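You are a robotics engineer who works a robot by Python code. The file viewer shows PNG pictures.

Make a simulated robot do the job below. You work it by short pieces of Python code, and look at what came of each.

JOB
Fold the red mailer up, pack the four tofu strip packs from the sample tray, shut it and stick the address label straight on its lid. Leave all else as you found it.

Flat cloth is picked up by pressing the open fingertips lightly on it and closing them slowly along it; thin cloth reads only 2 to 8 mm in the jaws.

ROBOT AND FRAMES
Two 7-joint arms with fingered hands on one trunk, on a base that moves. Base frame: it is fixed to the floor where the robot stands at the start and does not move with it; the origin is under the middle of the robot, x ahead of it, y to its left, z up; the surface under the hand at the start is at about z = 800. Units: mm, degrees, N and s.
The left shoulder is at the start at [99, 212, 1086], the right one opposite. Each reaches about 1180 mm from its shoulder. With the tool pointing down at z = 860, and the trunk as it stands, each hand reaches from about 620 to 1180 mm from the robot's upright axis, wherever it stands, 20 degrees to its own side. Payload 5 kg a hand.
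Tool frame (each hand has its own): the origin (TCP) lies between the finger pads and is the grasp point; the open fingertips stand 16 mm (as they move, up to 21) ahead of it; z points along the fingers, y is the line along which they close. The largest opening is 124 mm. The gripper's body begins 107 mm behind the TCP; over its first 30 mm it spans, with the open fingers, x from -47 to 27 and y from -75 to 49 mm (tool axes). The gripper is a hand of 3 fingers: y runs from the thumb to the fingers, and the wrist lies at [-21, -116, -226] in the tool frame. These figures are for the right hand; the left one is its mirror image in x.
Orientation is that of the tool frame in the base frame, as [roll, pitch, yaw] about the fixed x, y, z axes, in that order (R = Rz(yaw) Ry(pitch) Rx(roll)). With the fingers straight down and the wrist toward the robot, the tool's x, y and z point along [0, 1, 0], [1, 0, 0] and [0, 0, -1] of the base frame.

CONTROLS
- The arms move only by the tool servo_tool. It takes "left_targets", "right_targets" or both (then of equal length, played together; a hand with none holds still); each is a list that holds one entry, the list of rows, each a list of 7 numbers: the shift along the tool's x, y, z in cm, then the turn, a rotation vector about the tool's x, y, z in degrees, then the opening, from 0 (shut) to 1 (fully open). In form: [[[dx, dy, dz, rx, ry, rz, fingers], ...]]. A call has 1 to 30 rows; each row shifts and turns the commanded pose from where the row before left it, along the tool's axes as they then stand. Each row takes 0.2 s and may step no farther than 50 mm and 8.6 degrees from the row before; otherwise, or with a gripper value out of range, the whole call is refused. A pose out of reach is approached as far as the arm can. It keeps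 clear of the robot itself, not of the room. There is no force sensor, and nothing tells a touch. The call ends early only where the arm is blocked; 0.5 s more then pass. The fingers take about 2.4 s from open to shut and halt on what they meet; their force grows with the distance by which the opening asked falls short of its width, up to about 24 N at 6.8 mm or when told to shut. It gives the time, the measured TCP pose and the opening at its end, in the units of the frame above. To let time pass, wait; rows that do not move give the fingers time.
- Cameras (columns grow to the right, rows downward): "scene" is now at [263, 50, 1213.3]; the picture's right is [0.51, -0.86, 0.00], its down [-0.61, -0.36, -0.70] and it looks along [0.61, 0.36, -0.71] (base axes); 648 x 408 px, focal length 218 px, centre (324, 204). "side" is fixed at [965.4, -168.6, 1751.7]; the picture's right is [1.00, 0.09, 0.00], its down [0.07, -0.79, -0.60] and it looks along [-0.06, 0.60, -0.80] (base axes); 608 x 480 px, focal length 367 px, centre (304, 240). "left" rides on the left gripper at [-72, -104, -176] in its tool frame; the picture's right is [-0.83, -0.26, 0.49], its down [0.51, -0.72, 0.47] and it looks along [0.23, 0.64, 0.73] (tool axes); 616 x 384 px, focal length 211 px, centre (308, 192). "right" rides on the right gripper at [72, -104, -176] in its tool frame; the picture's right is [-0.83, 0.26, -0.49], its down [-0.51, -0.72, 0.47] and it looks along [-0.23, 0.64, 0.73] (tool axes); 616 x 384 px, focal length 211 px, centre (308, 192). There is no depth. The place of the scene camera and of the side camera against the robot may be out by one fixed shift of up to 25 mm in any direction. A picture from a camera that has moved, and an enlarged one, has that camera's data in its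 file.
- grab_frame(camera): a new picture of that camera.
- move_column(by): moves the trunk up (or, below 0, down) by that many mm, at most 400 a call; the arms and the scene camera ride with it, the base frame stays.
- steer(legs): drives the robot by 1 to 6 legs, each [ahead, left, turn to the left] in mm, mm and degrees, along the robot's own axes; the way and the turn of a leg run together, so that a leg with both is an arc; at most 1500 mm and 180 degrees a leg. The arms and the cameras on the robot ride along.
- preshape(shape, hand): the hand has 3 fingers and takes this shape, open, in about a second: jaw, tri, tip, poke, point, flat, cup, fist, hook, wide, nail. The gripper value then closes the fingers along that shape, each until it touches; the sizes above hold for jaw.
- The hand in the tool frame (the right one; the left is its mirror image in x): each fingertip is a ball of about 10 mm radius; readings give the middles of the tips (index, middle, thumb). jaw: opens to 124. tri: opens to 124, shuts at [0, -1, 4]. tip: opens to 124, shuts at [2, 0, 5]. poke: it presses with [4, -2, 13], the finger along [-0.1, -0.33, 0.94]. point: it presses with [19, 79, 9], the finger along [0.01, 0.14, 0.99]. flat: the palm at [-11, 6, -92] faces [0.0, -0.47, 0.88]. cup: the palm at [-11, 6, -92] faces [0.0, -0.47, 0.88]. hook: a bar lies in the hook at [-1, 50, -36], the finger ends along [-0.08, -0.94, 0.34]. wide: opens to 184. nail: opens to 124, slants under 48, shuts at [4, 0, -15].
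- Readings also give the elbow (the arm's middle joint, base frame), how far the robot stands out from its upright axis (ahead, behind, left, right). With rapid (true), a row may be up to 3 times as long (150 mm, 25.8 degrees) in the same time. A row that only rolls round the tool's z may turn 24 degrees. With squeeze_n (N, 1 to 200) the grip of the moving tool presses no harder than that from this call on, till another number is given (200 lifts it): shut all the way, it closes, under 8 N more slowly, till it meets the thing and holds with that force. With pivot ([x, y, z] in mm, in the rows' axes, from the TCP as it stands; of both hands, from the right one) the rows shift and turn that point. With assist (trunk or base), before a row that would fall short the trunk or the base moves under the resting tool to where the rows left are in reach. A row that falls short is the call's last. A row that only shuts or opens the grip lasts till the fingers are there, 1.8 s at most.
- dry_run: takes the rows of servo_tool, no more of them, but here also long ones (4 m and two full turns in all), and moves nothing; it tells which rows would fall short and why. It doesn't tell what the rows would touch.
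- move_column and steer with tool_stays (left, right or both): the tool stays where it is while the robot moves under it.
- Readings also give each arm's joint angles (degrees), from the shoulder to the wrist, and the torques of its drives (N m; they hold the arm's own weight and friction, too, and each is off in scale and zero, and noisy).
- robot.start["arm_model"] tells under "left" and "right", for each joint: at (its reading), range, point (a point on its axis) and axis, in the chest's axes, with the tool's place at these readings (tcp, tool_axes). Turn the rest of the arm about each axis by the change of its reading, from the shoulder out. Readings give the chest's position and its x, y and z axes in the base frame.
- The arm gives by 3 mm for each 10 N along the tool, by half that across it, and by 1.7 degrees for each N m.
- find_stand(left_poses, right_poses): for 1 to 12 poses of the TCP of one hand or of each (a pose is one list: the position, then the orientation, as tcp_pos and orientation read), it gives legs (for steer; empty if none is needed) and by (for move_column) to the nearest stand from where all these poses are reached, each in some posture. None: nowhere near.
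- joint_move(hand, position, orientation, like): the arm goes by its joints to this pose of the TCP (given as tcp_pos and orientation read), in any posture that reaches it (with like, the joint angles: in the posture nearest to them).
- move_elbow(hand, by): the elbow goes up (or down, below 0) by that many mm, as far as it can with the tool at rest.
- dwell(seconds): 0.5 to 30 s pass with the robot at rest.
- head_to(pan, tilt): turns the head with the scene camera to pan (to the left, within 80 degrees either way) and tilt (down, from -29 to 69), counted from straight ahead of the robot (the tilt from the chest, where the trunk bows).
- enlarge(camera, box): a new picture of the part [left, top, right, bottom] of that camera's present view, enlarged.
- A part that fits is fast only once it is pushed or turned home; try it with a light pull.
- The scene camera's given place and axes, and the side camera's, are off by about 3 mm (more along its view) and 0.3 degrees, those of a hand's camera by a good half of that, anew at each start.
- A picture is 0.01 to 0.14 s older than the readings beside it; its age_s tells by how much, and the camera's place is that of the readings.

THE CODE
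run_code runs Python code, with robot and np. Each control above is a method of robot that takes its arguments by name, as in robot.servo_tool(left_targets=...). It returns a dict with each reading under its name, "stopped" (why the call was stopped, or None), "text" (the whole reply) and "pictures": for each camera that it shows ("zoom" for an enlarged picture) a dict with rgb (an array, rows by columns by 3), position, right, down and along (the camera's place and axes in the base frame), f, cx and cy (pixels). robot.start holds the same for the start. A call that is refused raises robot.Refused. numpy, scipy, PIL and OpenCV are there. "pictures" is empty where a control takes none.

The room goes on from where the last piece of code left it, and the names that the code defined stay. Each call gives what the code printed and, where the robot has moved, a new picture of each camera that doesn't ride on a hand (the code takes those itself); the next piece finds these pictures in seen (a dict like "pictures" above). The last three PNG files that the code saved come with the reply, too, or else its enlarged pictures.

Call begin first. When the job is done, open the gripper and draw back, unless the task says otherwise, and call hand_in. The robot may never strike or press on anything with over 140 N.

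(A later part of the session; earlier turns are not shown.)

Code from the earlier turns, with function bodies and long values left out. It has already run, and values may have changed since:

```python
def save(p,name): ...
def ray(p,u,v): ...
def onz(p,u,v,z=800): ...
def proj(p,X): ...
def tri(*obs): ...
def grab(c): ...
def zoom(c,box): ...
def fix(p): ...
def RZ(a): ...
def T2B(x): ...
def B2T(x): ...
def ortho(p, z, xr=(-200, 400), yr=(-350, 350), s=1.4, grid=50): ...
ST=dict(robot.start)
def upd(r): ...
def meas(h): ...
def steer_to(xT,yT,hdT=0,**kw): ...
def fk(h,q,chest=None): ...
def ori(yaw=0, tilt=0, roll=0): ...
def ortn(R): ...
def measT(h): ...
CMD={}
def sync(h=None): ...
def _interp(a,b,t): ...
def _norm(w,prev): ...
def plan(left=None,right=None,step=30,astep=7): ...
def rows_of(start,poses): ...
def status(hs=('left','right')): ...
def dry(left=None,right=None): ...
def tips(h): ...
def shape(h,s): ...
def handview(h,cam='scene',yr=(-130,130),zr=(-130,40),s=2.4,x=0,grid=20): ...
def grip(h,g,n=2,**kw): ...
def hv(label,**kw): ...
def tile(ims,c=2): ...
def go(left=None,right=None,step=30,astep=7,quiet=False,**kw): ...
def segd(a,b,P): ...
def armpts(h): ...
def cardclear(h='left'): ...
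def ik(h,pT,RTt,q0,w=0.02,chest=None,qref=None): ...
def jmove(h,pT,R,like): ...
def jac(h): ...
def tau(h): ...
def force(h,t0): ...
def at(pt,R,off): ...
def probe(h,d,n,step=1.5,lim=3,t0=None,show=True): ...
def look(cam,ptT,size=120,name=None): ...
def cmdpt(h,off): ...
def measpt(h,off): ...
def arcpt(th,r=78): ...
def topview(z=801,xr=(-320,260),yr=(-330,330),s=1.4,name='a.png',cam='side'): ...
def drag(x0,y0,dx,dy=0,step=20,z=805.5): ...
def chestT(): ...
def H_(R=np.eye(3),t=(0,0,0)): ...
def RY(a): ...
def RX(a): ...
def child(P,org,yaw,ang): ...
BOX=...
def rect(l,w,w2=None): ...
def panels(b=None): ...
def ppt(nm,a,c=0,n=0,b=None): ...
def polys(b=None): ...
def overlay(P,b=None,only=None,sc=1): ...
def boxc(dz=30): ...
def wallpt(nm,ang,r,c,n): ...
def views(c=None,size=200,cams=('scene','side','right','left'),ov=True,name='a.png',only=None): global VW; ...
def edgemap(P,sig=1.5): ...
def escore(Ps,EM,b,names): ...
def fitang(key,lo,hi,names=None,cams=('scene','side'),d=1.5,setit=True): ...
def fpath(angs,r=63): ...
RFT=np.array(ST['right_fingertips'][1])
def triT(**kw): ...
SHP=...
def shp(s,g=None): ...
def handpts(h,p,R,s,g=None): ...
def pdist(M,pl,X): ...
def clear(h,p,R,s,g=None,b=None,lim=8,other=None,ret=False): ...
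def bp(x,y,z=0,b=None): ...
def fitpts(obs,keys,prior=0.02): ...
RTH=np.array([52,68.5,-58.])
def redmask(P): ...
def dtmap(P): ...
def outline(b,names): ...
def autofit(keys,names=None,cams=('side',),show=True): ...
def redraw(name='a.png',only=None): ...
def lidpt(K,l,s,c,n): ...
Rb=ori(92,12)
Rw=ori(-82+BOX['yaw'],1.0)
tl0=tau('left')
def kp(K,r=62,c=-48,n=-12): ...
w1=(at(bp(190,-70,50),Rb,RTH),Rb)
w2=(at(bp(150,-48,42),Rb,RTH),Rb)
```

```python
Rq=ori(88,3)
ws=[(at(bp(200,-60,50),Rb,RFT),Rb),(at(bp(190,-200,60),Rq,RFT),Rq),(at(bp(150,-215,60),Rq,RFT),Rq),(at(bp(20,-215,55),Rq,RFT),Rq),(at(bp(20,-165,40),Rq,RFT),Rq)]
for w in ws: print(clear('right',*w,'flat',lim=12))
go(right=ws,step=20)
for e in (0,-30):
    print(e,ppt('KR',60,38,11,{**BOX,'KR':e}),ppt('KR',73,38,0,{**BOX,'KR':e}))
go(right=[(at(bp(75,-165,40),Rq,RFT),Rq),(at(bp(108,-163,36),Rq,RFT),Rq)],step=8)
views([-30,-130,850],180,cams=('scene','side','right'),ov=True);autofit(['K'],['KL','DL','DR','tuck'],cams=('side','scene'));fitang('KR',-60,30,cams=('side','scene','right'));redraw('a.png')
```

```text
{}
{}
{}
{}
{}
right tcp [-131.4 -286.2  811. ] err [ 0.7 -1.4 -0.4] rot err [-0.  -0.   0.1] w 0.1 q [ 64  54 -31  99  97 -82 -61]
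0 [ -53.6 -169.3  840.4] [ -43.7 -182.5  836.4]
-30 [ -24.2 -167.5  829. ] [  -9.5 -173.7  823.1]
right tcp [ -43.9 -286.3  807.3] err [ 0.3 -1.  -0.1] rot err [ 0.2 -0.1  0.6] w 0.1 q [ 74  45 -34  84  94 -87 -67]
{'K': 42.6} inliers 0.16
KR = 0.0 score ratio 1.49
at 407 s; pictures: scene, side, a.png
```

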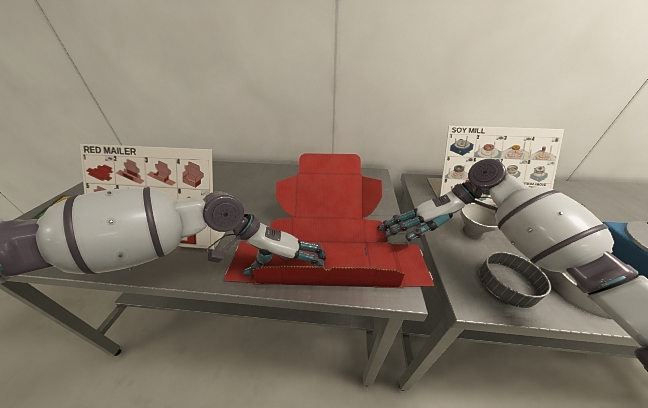

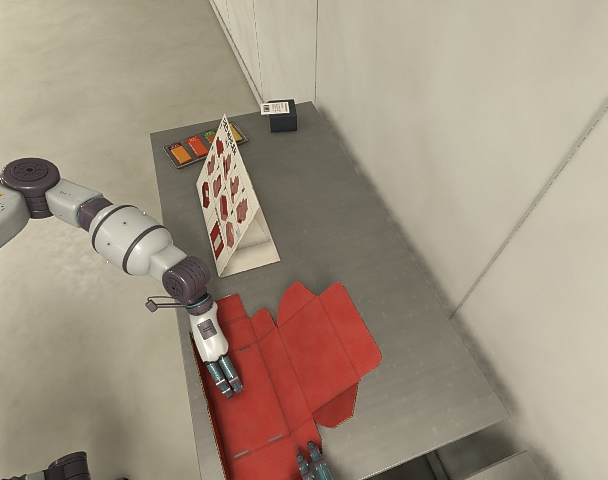

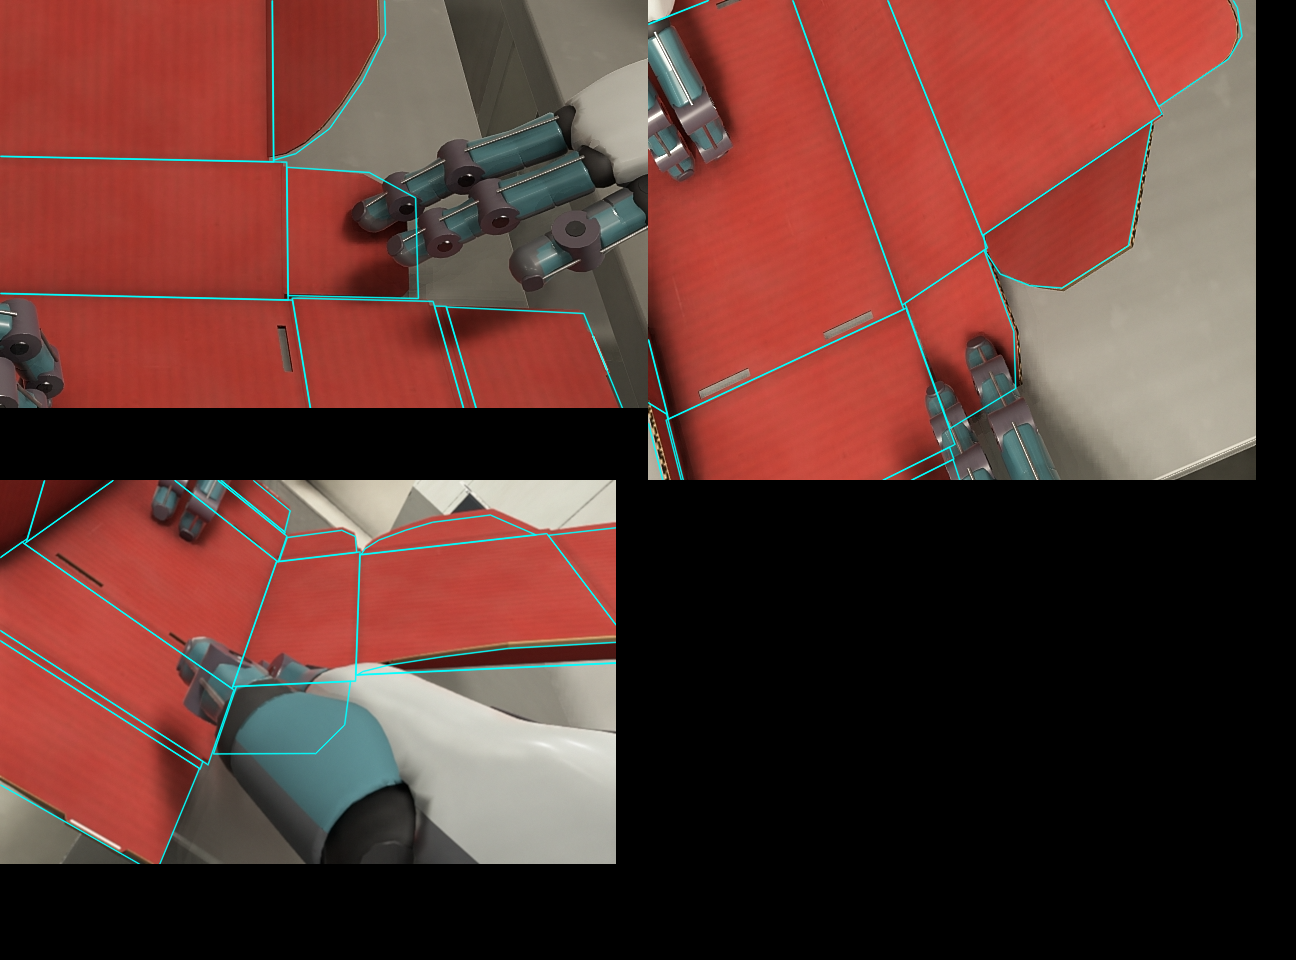

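```python
go(right=[(at(bp(30,-165,40),Rq,RFT),Rq),(at(bp(0,-200,110),Rq,RFT),Rq)],step=15,quiet=True)
shape('right','point');grip('right',1.0,2);print(ST['right_fingertips'])
RPT=np.array(ST['right_fingertips'][0])
BOX.update(K=66,KR=22)
Re=ori(50,8)
ws=[(at(bp(15,-172,70),Re,RPT),Re),(at(bp(25,-172,16),Re,RPT),Re)]
for w in ws: print(clear('right',*w,'point',lim=12))
print(clear('right',at(bp(98,-174,14),Re,RPT),Re,'point',None,{**BOX,'K':86,'KR':-30},lim=12))
go(right=ws,step=20)
views([-30,-130,850],200,cams=('scene','side','right'),ov=True);autofit(['K','KR'],['KL','KR','DL','DR','tuck'],cams=('side','scene'));redraw('a.png')
```

```text
[[18.8, 78.2, -0.6], [-14.8, -9.3, -68.8], [22.9, 37.3, -31.0]]
{}
{'R': (3.9, 'i3'), 'table': (5.7, 'i3')}
{'KR': (-6.5, 'i3'), 'table': (3.7, 'i3')}
right tcp [-142.7 -233.   807.2] err [0.7 1.1 1.7] rot err [-0.   0.3 -0.2] w 118.8 q [ 52  59 -27 117  73 -56 -14]
{'K': 48.3, 'KR': 0.8} inliers 0.27
at 414 s; pictures: scene, side, a.png
```

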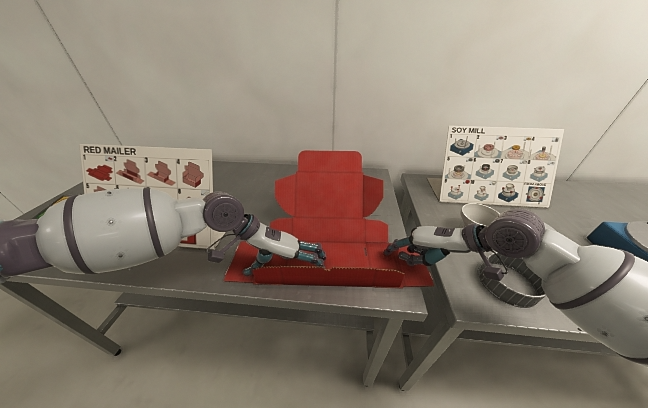

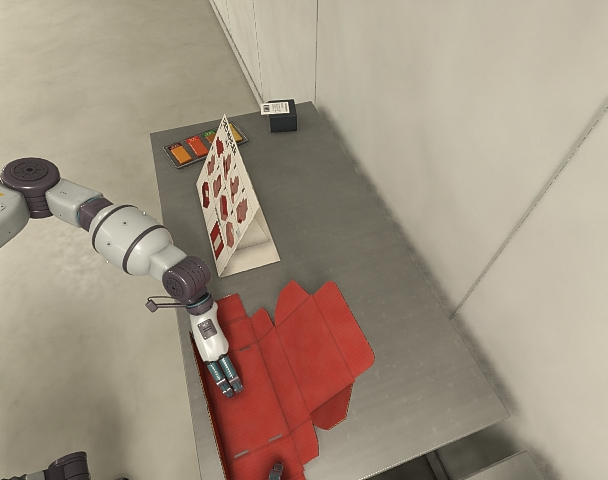

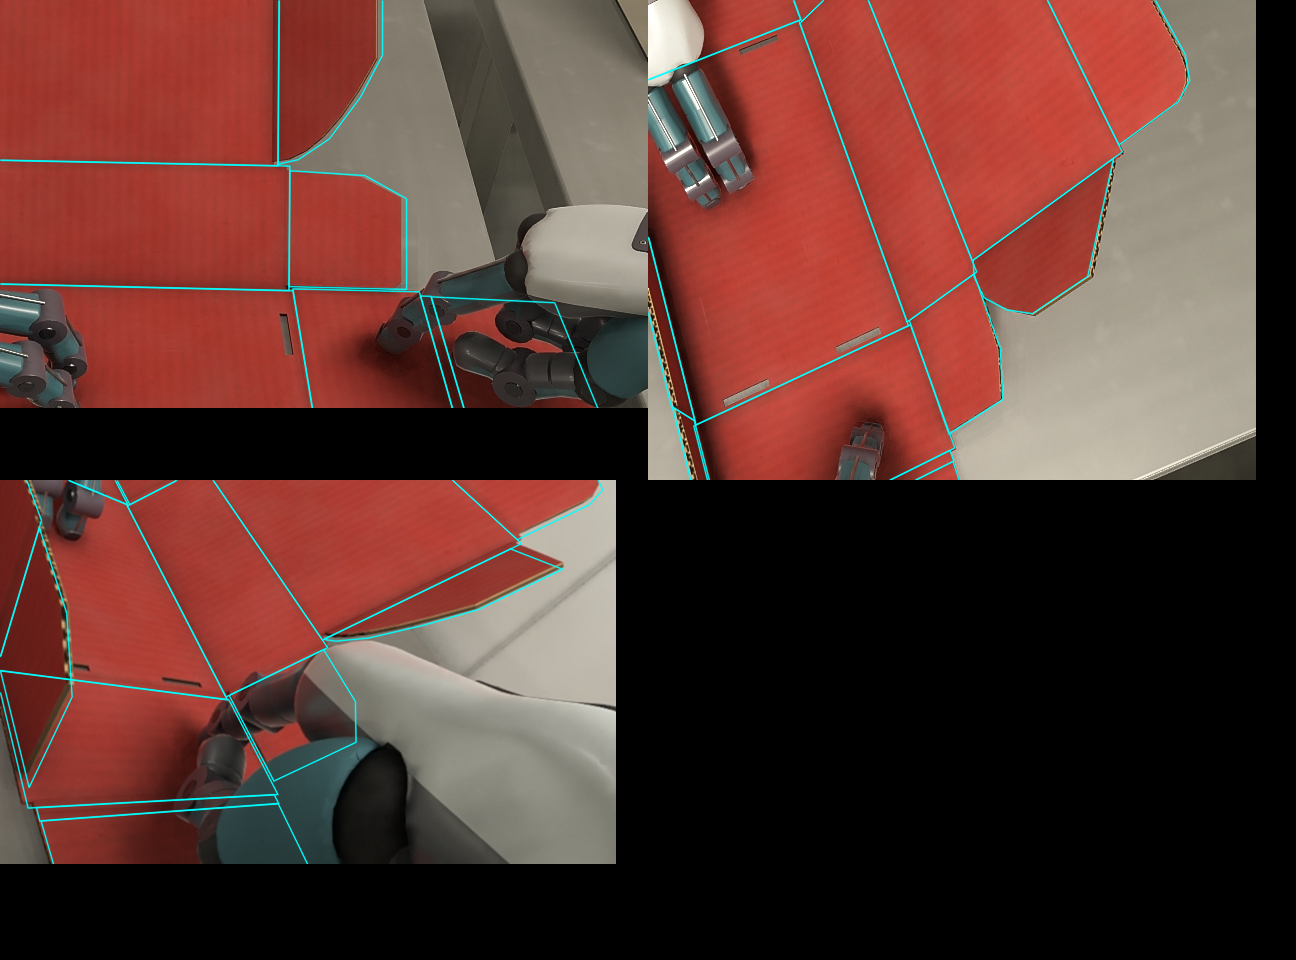

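```python
go(right=[(at(bp(15,-180,120),Re,RPT),Re),([-120,-300,940],ori(80,3))],quiet=True)
shape('right','flat');grip('right',1.0,2)
BOX.update(K=48,KR=0)
R8=ori(90,8)
ws=[(at(bp(60,-225,110),Rq,RFT),Rq),(at(bp(230,-215,50),Rq,RFT),Rq),(at(bp(240,-150,30),R8,RFT),R8),(at(bp(180,-70,42),Rb,RTH),Rb),(at(bp(150,-48,40),Rb,RTH),Rb)]
for w in ws: print(clear('right',*w,'flat',lim=12))
go(right=ws,step=20)
go(right=[kp(K) for K in(50,60,70,80,90,100,110,118)],step=10)
tr0=tau('right')
for K in (124,130):
    go(right=[kp(K)],step=6);print(force('right',tr0))
BOX.update(K=124,lid=-3)
views([-100,10,900],280,cams=('scene','side'),ov=True);autofit(['K','lid'],['KL','KR','DR','tuck'],cams=('side','scene'));redraw('b.png')
go(right=[kp(K) for K in(115,100,85,68)],step=6)
BOX.update(K=88,lid=0)
views([-60,10,900],280,cams=('scene','side'),ov=True);fitang('K',60,110,['KL','KR','DL','DR','tuck']);autofit(['K','lid'],['KL','KR','DL','DR','tuck'],cams=('side','scene'));redraw('a.png')
```

```text
{}
{}
{}
{'table': (11.3, 'm3')}
{'table': (9.3, 'm3')}
right tcp [ 74.4 -96.3 769.7] err [ 0.1 -0.9 -0.3] rot err [ 0.1 -0.2  0.1] w 118.8 q [ 84  22 -39  57  90 -83 -76]
right tcp [-17.6 -93.7 789.2] err [ 0.6 -1.  -1.2] rot err [ 0.2  0.3 -0.4] w 118.8 q [ 76  30 -37  80  91 -81 -63]
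right tcp [-22.4 -92.4 787.2] err [ 2.   0.2 -0.9] rot err [ 0.1  0.7 -0.6] w 118.8 q [ 75  31 -37  81  91 -81 -62]
[-1.8  0.3 -0.9]
right tcp [-28.1 -91.4 785.9] err [2.2 1.  0.7] rot err [ 0.3  0.9 -0.9] w 118.8 q [ 74  31 -37  82  91 -81 -62]
[-3.4 -0.6 -2.3]
{'K': 125.8, 'lid': -8.2} inliers 0.45
right tcp [ 34.2 -94.2 780.3] err [-0.4  0.1 -2.7] rot err [-0.  -0.   0.2] w 118.8 q [ 80  26 -38  69  90 -83 -69]
K = 84.0 score ratio 4.09
{'K': 83.6, 'lid': 0.1} inliers 0.57
at 434 s; pictures: scene, side, b.png, a.png
```

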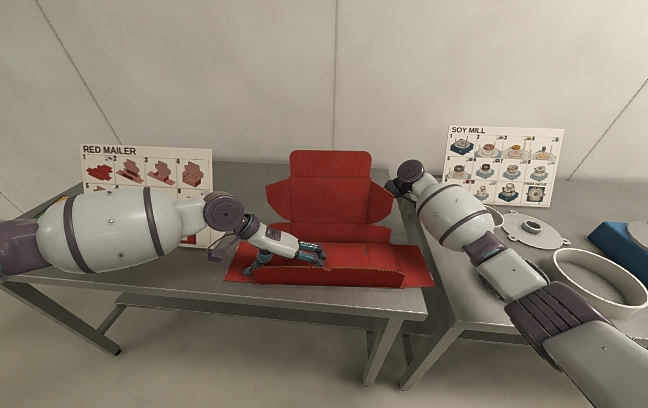

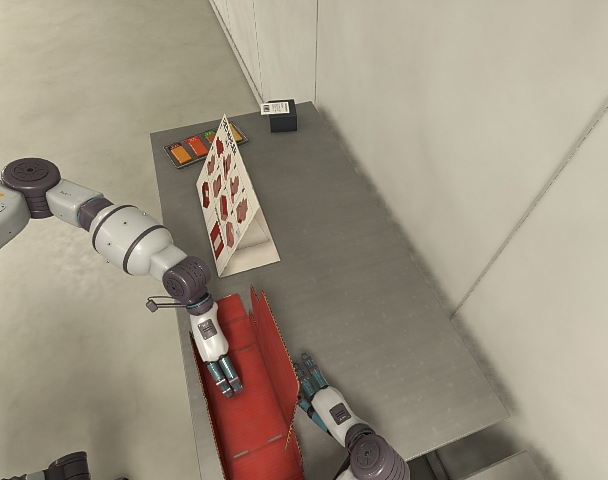

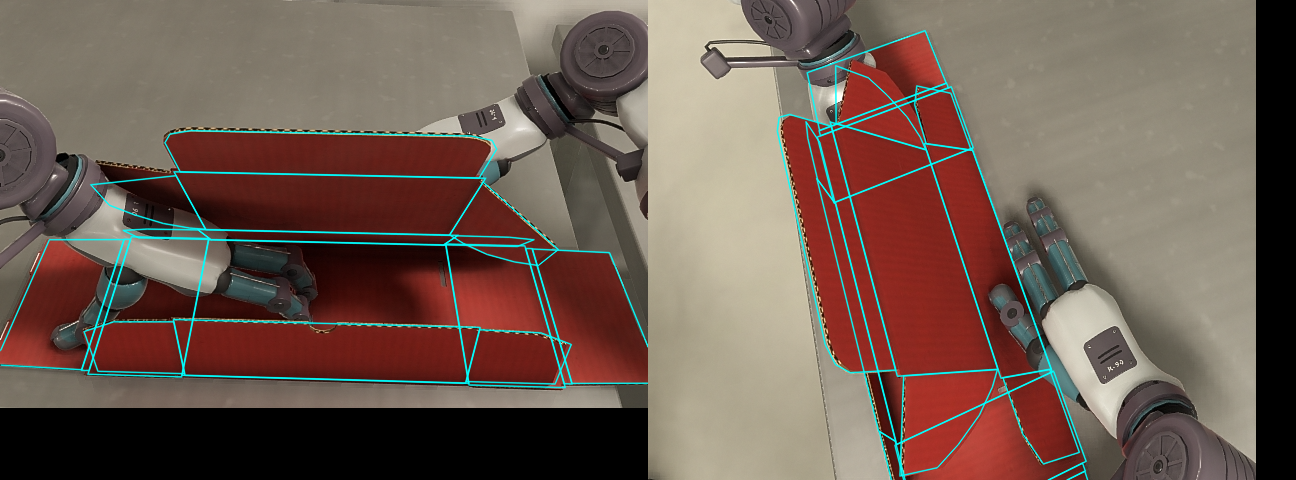

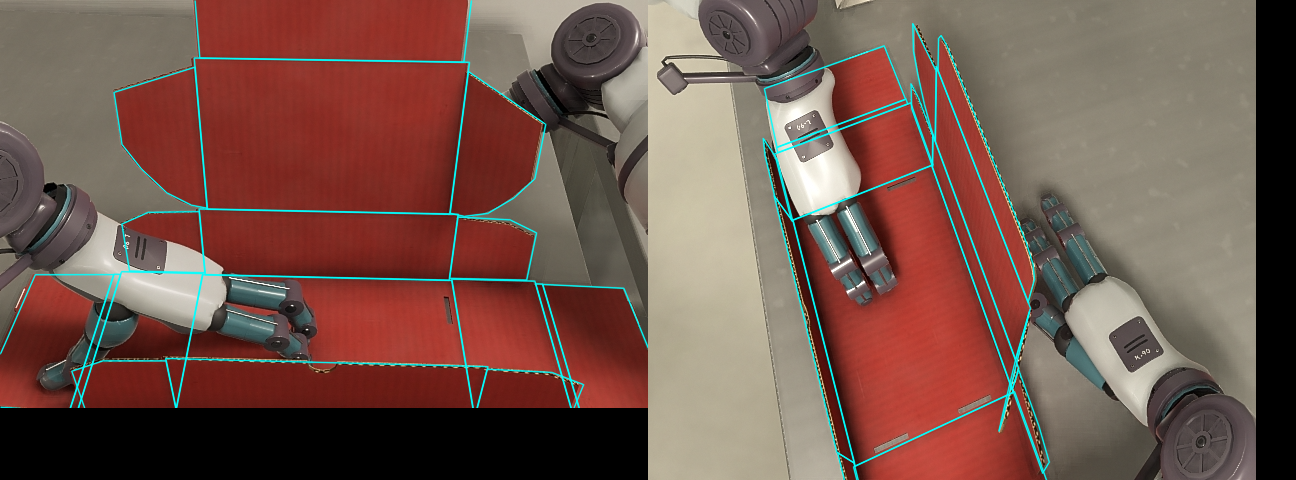

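```python
go(right=[kp(K) for K in(85,100,112,122,130)],step=10,quiet=True)
for K in (135,141):
    go(right=[kp(K)],step=6);print(force('right',tr0))
BOX.update(K=134,lid=-18)
views([-100,10,900],280,cams=('scene','side'),ov=True);autofit(['K','lid'],['KL','KR','DR','tuck'],cams=('side','scene'));redraw('b.png')
go(right=[kp(K) for K in(130,115,100,88,72)],step=6)
BOX.update(K=90,lid=0)
views([-60,10,900],280,cams=('scene','side'),ov=True);fitang('K',60,110,['KL','KR','DL','DR','tuck']);autofit(['K','lid','DL'],['KL','KR','DL','DR','tuck'],cams=('side','scene'));redraw('a.png')
```

```text
right tcp [-31.9 -92.4 782.9] err [ 3.1 -0.   0.5] rot err [ 0.5  1.2 -1.1] w 118.8 q [ 74  32 -37  83  91 -80 -61]
[-4.2  0.2 -2.8]
right tcp [-38.1 -93.3 779.8] err [ 2.2 -1.1  1.4] rot err [ 0.8  1.8 -1.4] w 118.8 q [ 73  32 -37  84  92 -80 -61]
[-7.2 -0.2 -5.4]
{'K': 134.2, 'lid': -17.1} inliers 0.51
right tcp [ 31.8 -94.  783.1] err [ 0.9  0.1 -2.2] rot err [-0.   0.2  0. ] w 118.8 q [ 80  26 -38  69  91 -83 -69]
K = 99.0 score ratio 4.81
{'K': 96.5, 'lid': 2.5, 'DL': -6.4} inliers 0.53
at 441 s; pictures: scene, side, b.png, a.png
```

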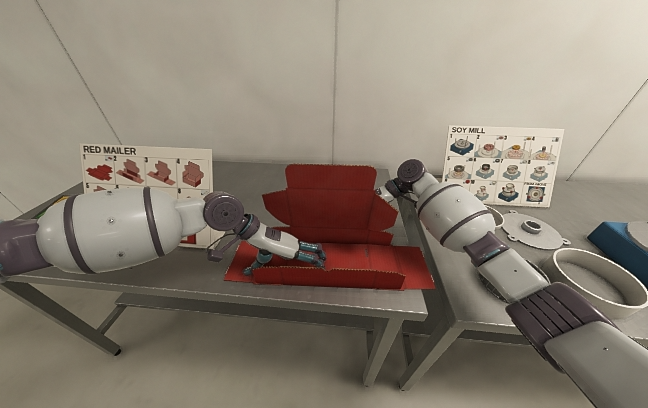

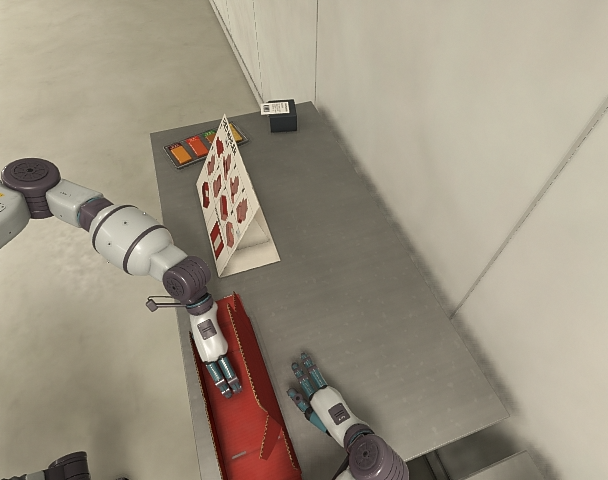

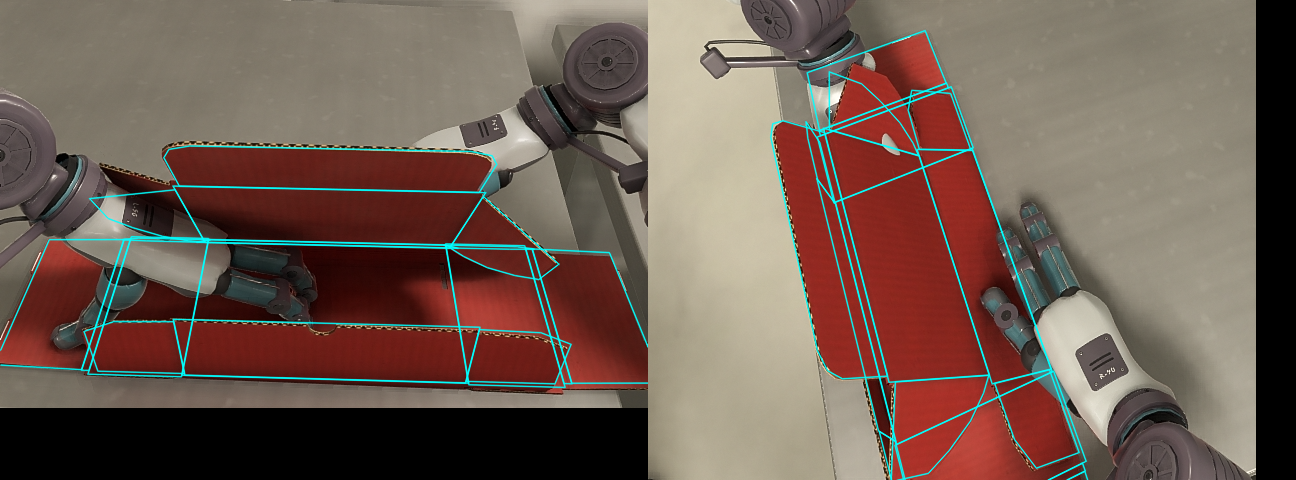

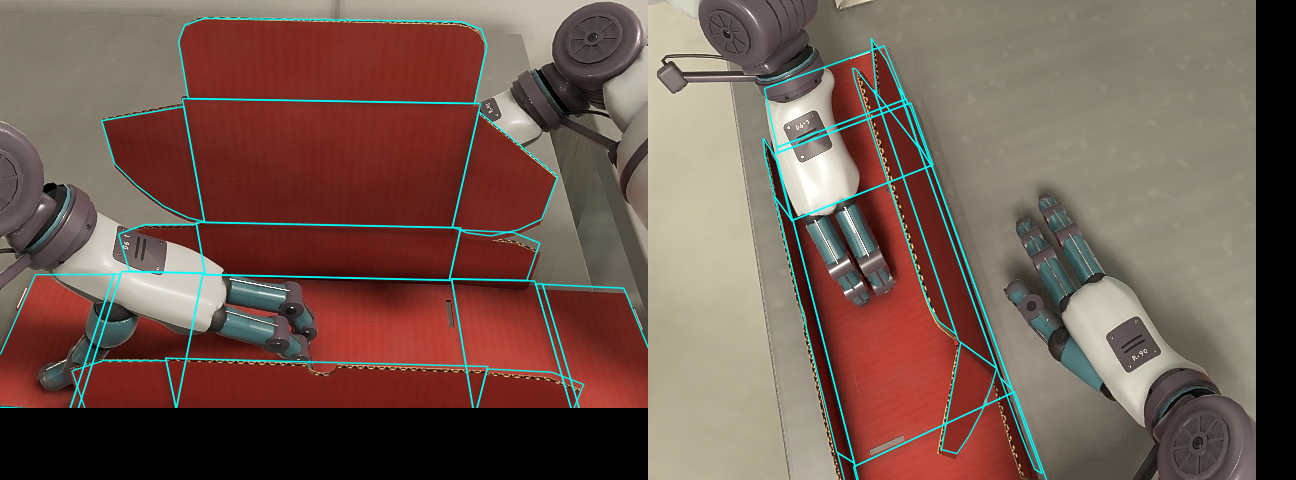

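```python
autofit(['x','y','yaw','K','F'],['F','FL','FR','KL','KR','L','R','L3','R3','DL','DR','tuck'],cams=('side','scene'))
p=CMD['right'][0].copy()
go(right=[(p+[25,0,10],),(p+[25,-190,90],ori(88,3)),([-120,-330,960],ori(75,3))],quiet=True)
shape('right','point');grip('right',1.0,2);RPT=np.array(ST['right_fingertips'][0]);print(RPT)
Re=ori(35,8)
LH=('left',*measT('left'),'wide')
ws=[(at(bp(-20,-150,150),Re,RPT),Re),(at(bp(10,-55,100),Re,RPT),Re),(at(wallpt('K',97,62,-55,25),Re,RPT),Re),(at(wallpt('K',85,62,-55,11),Re,RPT),Re)]
for w in ws: print(clear('right',*w,'point',lim=12,other=LH))
dry(right=ws)
```

```text
{'x': -131.2, 'y': 10.6, 'yaw': -2.5, 'K': 96.0, 'F': 91.1} inliers 0.48
[18.8 78.1  0.1]
{}
{}
{'K': (8.1, 'i2'), 'lid': (8.5, 'i2'), 'DR': (6.9, 'palm')}
{'K': (-6.4, 'i2'), 'KR': (10.8, 'm1'), 'lid': (-12.7, 'i1'), 'DR': (-14.8, 'palm')}
every row is in reach
right fingertips at the last pose, as now bent (base frame): [[881.0, 50.0, 863.0], [870.0, -50.0, 920.0], [858.0, 11.0, 890.0]]
at 447 s; pictures: scene, side
```

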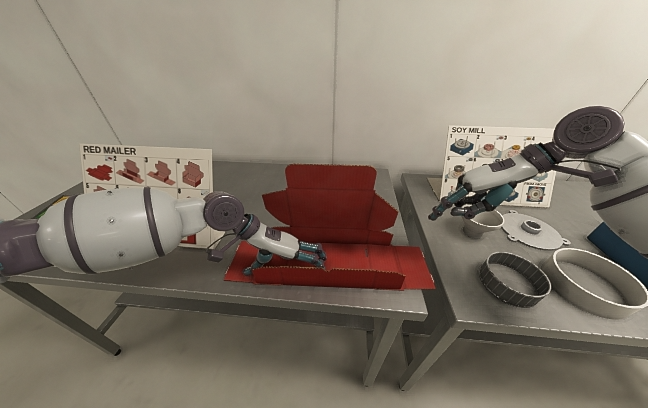

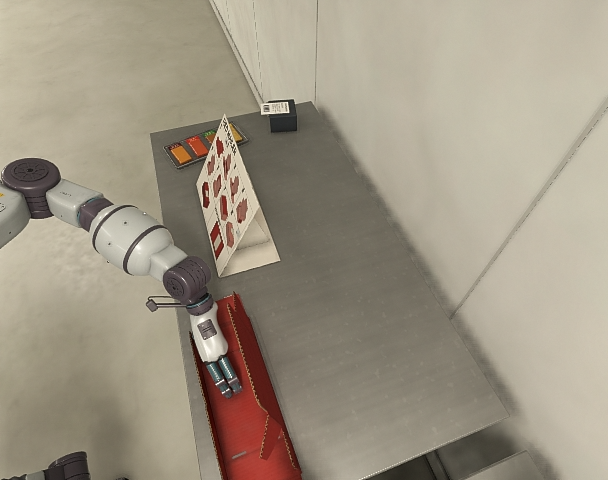

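```python
SHP['point']=dict(i=[(14,67,-45),(17,78,-13),(19,78,0)],m=[(-16,35,-36),(-15,3,-36),(-15,-9,-68)],t=[(10,-22,-63),(18,13,-34),(23,37,-31)])
Re=ori(35,18)
def kin(K,n=11): return (at(wallpt('K',K,62,-50,n),Re,RPT),Re)
ws=[(at(bp(-20,-150,150),Re,RPT),Re),(at(bp(10,-50,100),Re,RPT),Re),kin(97,25)]
for w in ws: print(clear('right',*w,'point',lim=12,other=LH))
go(right=ws,step=20)
def measK():
    views([-60,10,900],280,cams=('scene','side'),ov=True);fitang('K',70,110,['KL','DL','DR','tuck'],d=1);autofit(['K','lid'],['KL','KR','DL','DR','tuck'],cams=('side','scene'));redraw('a.png')
go(right=[kin(94),kin(88)],step=3);measK()
go(right=[kin(97,20)],step=4);measK()
```

```text
{}
{}
{}
right tcp [-141.9  -99.2  834.1] err [-2.   0.1 -1.4] rot err [-0.  -0.1  0.3] w 0.0 q [ 52  46 -31 128  38 -58  18]
right tcp [-115.7 -101.2  838.6] err [ 0.7 -0.9 -0.7] rot err [-0.  -0.1  0.3] w 118.9 q [ 54  45 -32 125  40 -58  16]
K = 84.0 score ratio 4.05
{'K': 86.6, 'lid': -1.4} inliers 0.55
right tcp [-134.6 -100.   835.2] err [ 0.3 -0.5 -0.9] rot err [-0.  -0.1  0.3] w 118.9 q [ 52  46 -31 128  39 -59  18]
K = 87.0 score ratio 3.83
{'K': 86.5, 'lid': -1.3} inliers 0.55
at 455 s; pictures: scene, side, a.png
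```

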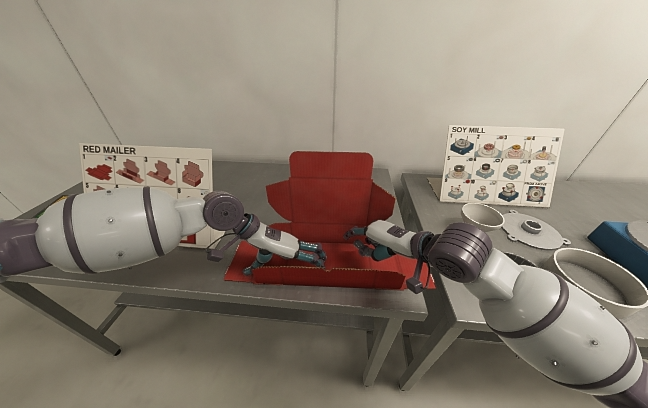

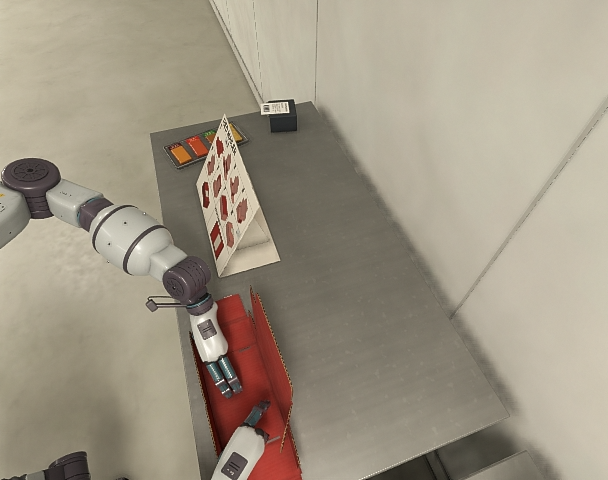

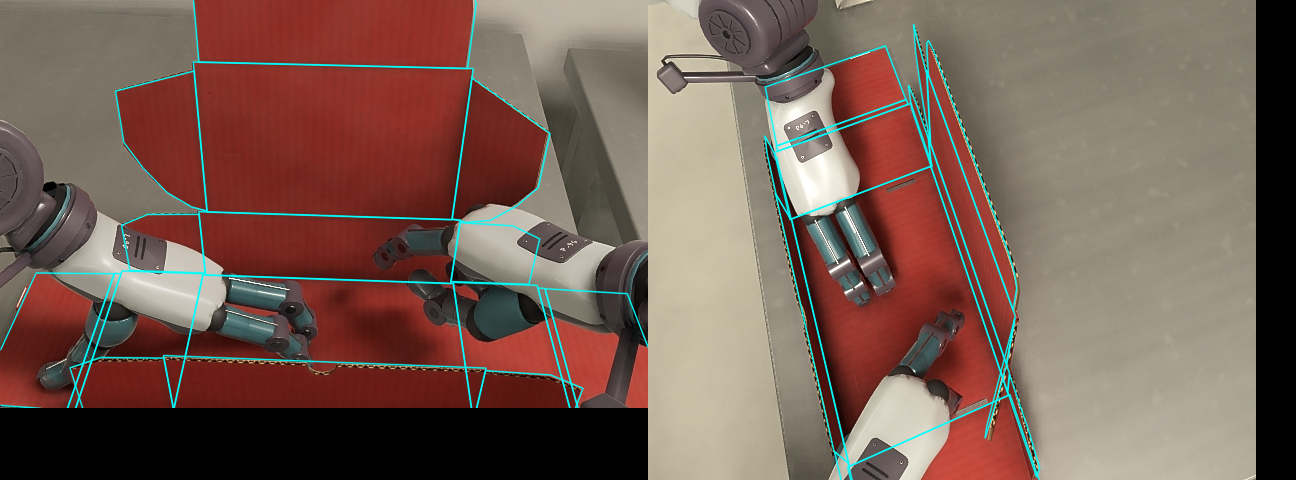

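```python
BOX.update(K=87,lid=-1,F=90,KR=3)
def earpt(nm,e,t=52,r=20,n=-12):
    s={'FL':-1,'FR':1,'KL':1,'KR':-1}[nm]
    b={**BOX,nm:e};b[nm[0]]=90
    return ppt(nm,t,-s*r,n,b)
Re=ori(90+BOX['yaw']+2,10)
def ke(e,**k): return (at(earpt('KR',e,**k),Re,RPT),Re)
Rm=ori(70,10)
ws=[(at(bp(0,-120,130),ori(45,15),RPT),ori(45,15)),(at(bp(10,-215,120),Rm,RPT),Rm),(at(bp(115,-220,70),Re,RPT),Re),(at(bp(110,-170,22),Re,RPT),Re)]
for w in ws: print(clear('right',*w,'point',lim=12,other=LH))
for e in (0,30,60,90,110,130): print(e,B2T(T2B(earpt('KR',e))),clear('right',*ke(e),'point',None,{**BOX,'KR':e,'K':90},lim=10,other=LH))
dry(right=ws+[ke(e) for e in (0,60,130)])
```

```text
{}
{}
{}
{}
0 [ -50.7 -162.1  821. ] {'KR': (0.5, 'i3')}
30 [ -78.2 -159.9  821. ] {'KR': (0.6, 'i3'), 'R': (8.8, 'i3')}
60 [-101.  -144.3  821. ] {'KR': (0.7, 'i3'), 'R': (8.8, 'i3')}
90 [-112.8 -119.3  821. ] {'KR': (0.8, 'i3'), 'R': (8.8, 'i3')}
110 [-113.  -100.8  821. ] {'base': (8.8, 'i3'), 'KR': (0.9, 'i3'), 'DR': (4.7, 'palm')}
130 [-106.8  -83.3  821. ] {'base': (8.8, 'i3'), 'KR': (0.3, 'i2'), 'DR': (-10.5, 'palm')}
every row is in reach
right fingertips at the last pose, as now bent (base frame): [[860.0, -3.0, 821.0], [937.0, -72.0, 874.0], [879.0, -45.0, 845.0]]
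at 455 s; pictures: scene, side
```

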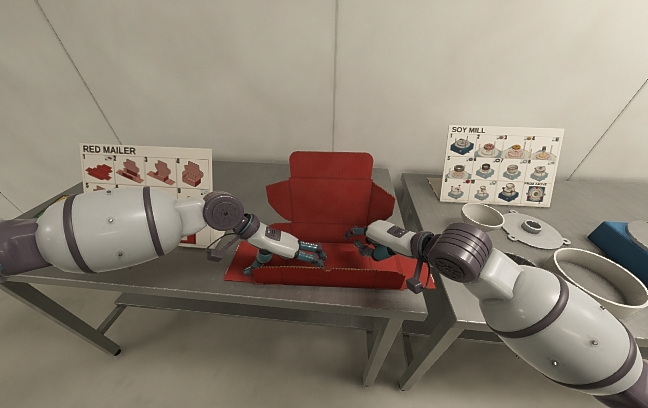

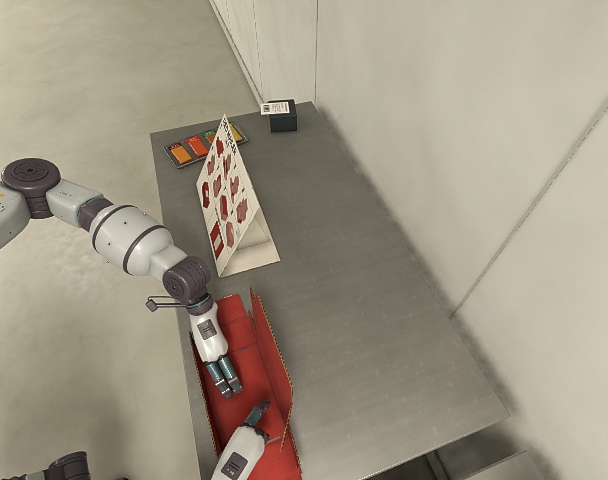

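```python
def ke(e,**k):
    R=ori(BOX['yaw']+np.interp(e,[40,110],[93,62]),14);k.setdefault('r',17);return (at(earpt('KR',e,**k),R,RPT),R)
for e in (0,60,90,110,130,140): print(e,clear('right',*ke(e),'point',None,{**BOX,'KR':e,'K':90},lim=8,other=LH))
go(right=ws,step=20,quiet=True)
go(right=[ke(e) for e in (-5,10,25,40,55,70,85)],step=7)
BOX.update(KR=83,K=90)
views([-100,-100,850],170,cams=('scene','side'),ov=True,name='b.png')
go(right=[ke(e) for e in (100,112,122,130)],step=6)
BOX.update(KR=125)
views([-100,-100,850],170,cams=('scene','side'),ov=True);fitang('KR',90,150);redraw('c.png')
go(right=[ke(e) for e in (115,100,85,70,55)],step=7,quiet=True)
BOX.update(KR=90)
views([-100,-100,850],170,cams=('scene','side','left'),ov=True);fitang('KR',50,130);redraw()
```

```text
0 {'KR': (0.5, 'i3'), 'table': (7.6, 'i3')}
60 {'KR': (0.7, 'i3'), 'R': (5.8, 'i3'), 'table': (7.6, 'i3')}
90 {'KR': (0.7, 'i3'), 'R': (5.8, 'i3'), 'table': (7.6, 'i3')}
110 {'base': (5.8, 'i3'), 'KR': (0.8, 'i3'), 'R': (8.0, 'i3'), 'table': (7.6, 'i3')}
130 {'base': (5.8, 'i3'), 'KR': (0.9, 'i3'), 'table': (7.6, 'i3')}
140 {'base': (5.8, 'i3'), 'KR': (0.9, 'i3'), 'DR': (5.5, 'palm'), 'table': (7.6, 'i3')}
right tcp [-119.4 -201.   796.7] err [-0.1  0.6 -2.5] rot err [-0.1 -0.1  0. ] w 118.9 q [ 57  52 -30 106  92 -62 -45]
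right tcp [-129.6 -157.9  798.3] err [-0.5  0.3 -0.9] rot err [ 0. -0.  0.] w 0.2 q [ 55  51 -31 114  77 -55 -25]
KR = 129.0 score ratio 2.48
KR = 86.0 score ratio 2.67
at 471 s; pictures: scene, side, b.png, c.png, a.png
```

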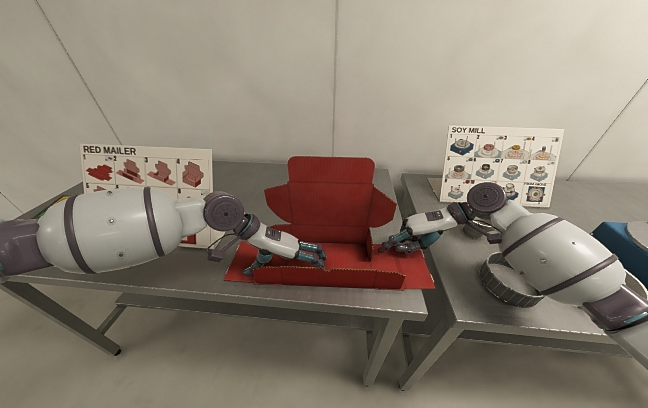

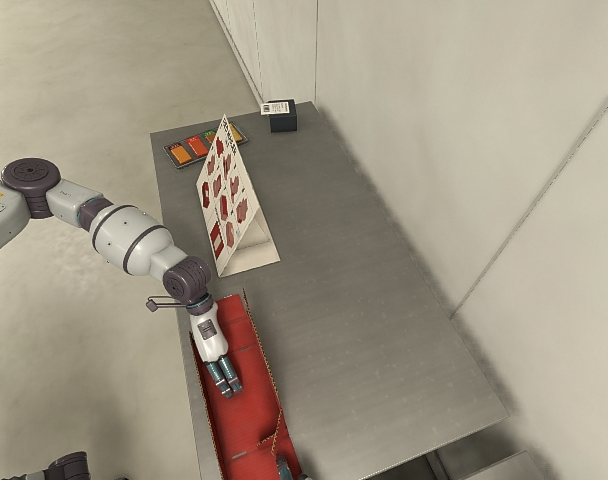

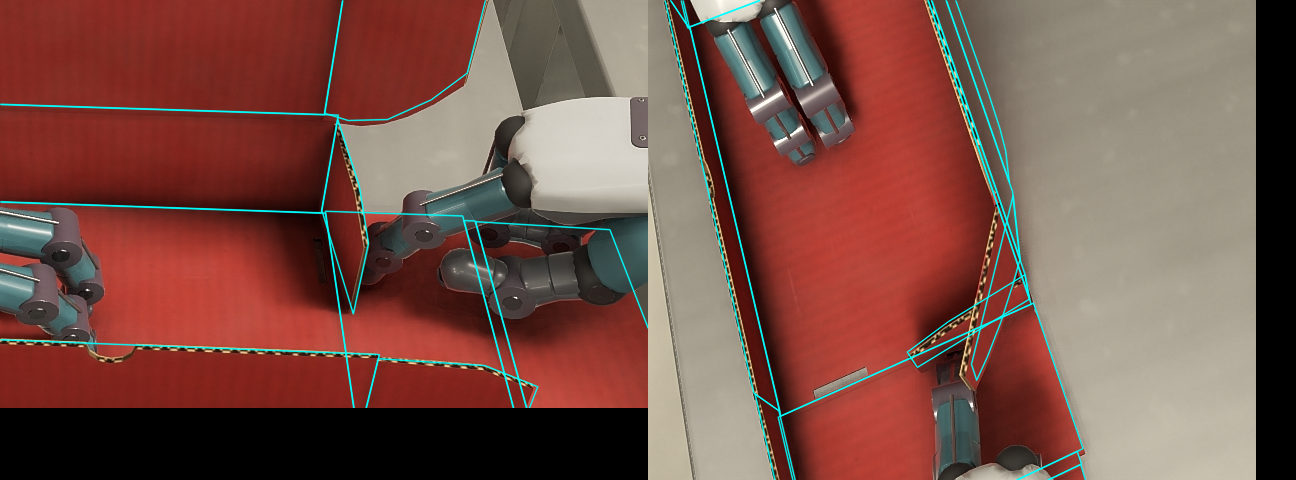

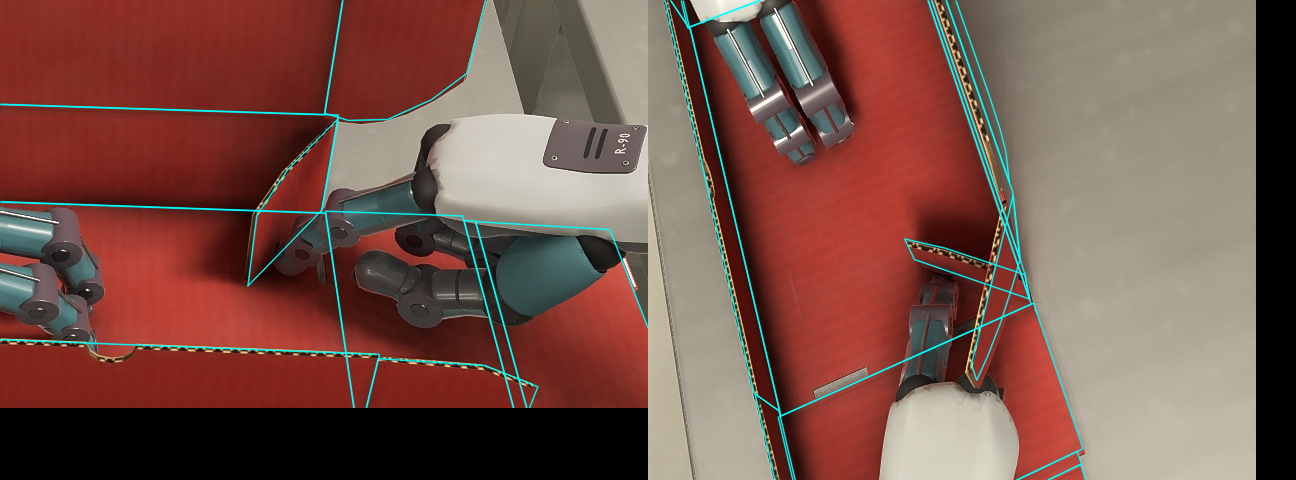

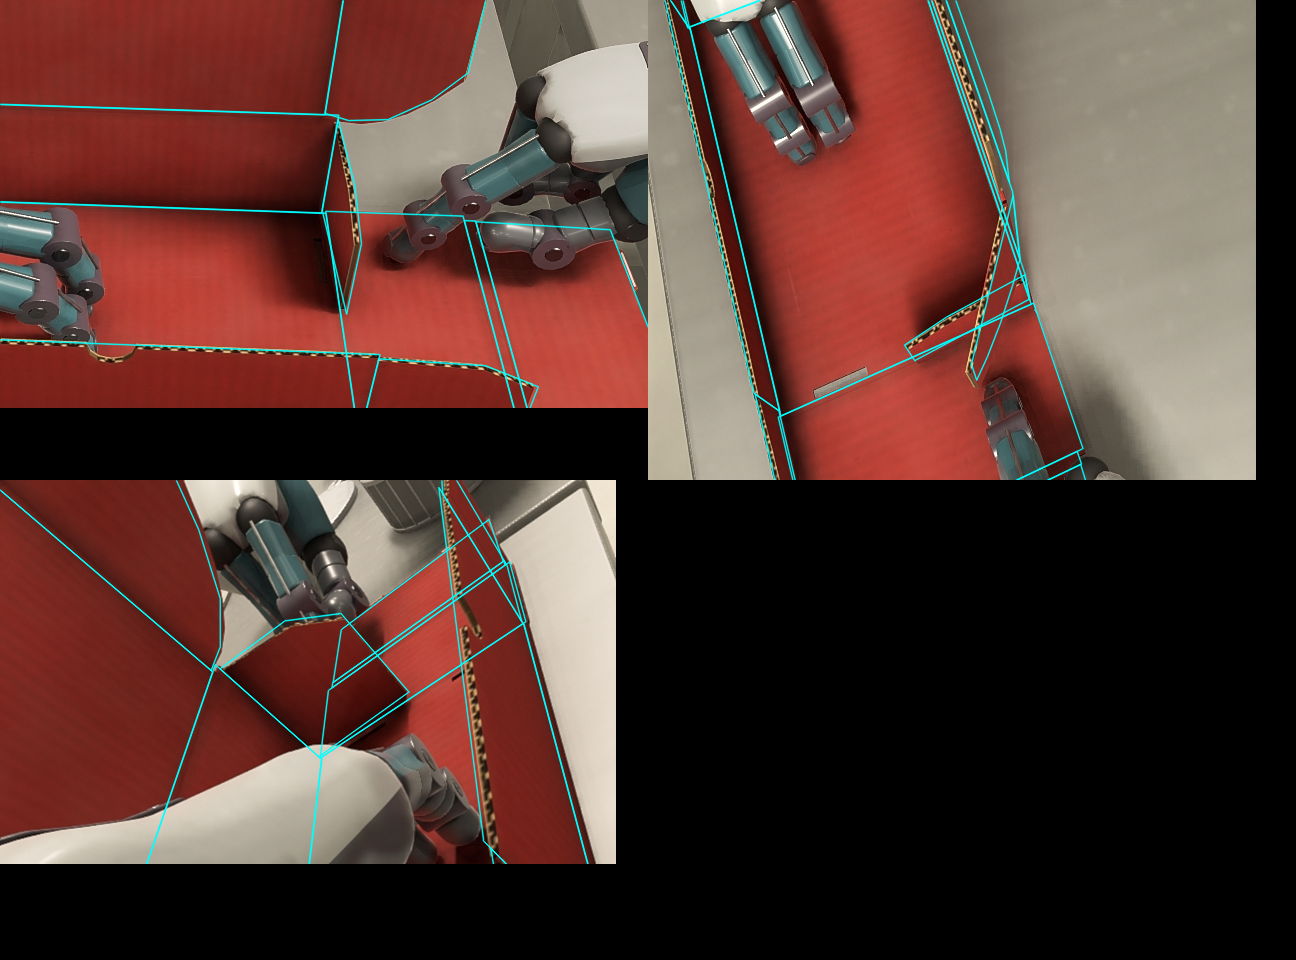

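```python
BOX.update(K=91)
go(right=[ke(e) for e in (70,90,110,122,130,137)],step=7,quiet=True)
go(right=[ke(e) for e in (120,100,85,70)],step=7,quiet=True)
views([-100,-100,850],170,cams=('scene','side','left'),ov=True);fitang('KR',50,130,d=1)
def fe(e,**k):
    R=ori(BOX['yaw']+np.interp(e,[30,110],[75,85]),14);k.setdefault('r',17);return (at(earpt('FR',e,**k),R,RPT),R)
for e in (0,30,60,90,110,130,138): print(e,clear('right',*fe(e),'point',None,{**BOX,'FR':e},lim=8,other=LH))
Rm=ori(72,14)
ws=[(at(bp(0,-180,40),Rm,RPT),Rm),(at(bp(-20,-215,110),Rm,RPT),Rm),(at(bp(-110,-200,110),Rm,RPT),Rm),(at(bp(-108,-170,22),Rm,RPT),Rm)]
for w in ws: print(clear('right',*w,'point',lim=12,other=LH))
dry(right=ws+[fe(e) for e in (0,60,136)])
```

```text
KR = 94.0 score ratio 2.74
0 {'FR': (-1.2, 'i2'), 'table': (7.6, 'i3')}
30 {'FR': (0.7, 'i2'), 'R': (5.8, 'i3'), 'table': (7.6, 'i3')}
60 {'FR': (0.9, 'i3'), 'R': (5.8, 'i3'), 'table': (7.6, 'i3')}
90 {'FR': (0.8, 'i3'), 'R': (5.8, 'i3'), 'table': (7.6, 'i3')}
110 {'base': (5.8, 'i3'), 'FR': (0.7, 'i3'), 'R': (8.0, 'i3'), 'table': (7.6, 'i3')}
130 {'base': (5.8, 'i3'), 'FR': (0.6, 'i3'), 'table': (7.6, 'i3')}
138 {'base': (5.8, 'i3'), 'FR': (0.6, 'i3'), 'table': (7.6, 'i3')}
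{}
{}
{}
{}
every row is in reach
right fingertips at the last pose, as now bent (base frame): [[805.0, -26.0, 817.0], [874.0, -107.0, 864.0], [820.0, -72.0, 839.0]]
at 478 s; pictures: scene, side, a.png
```

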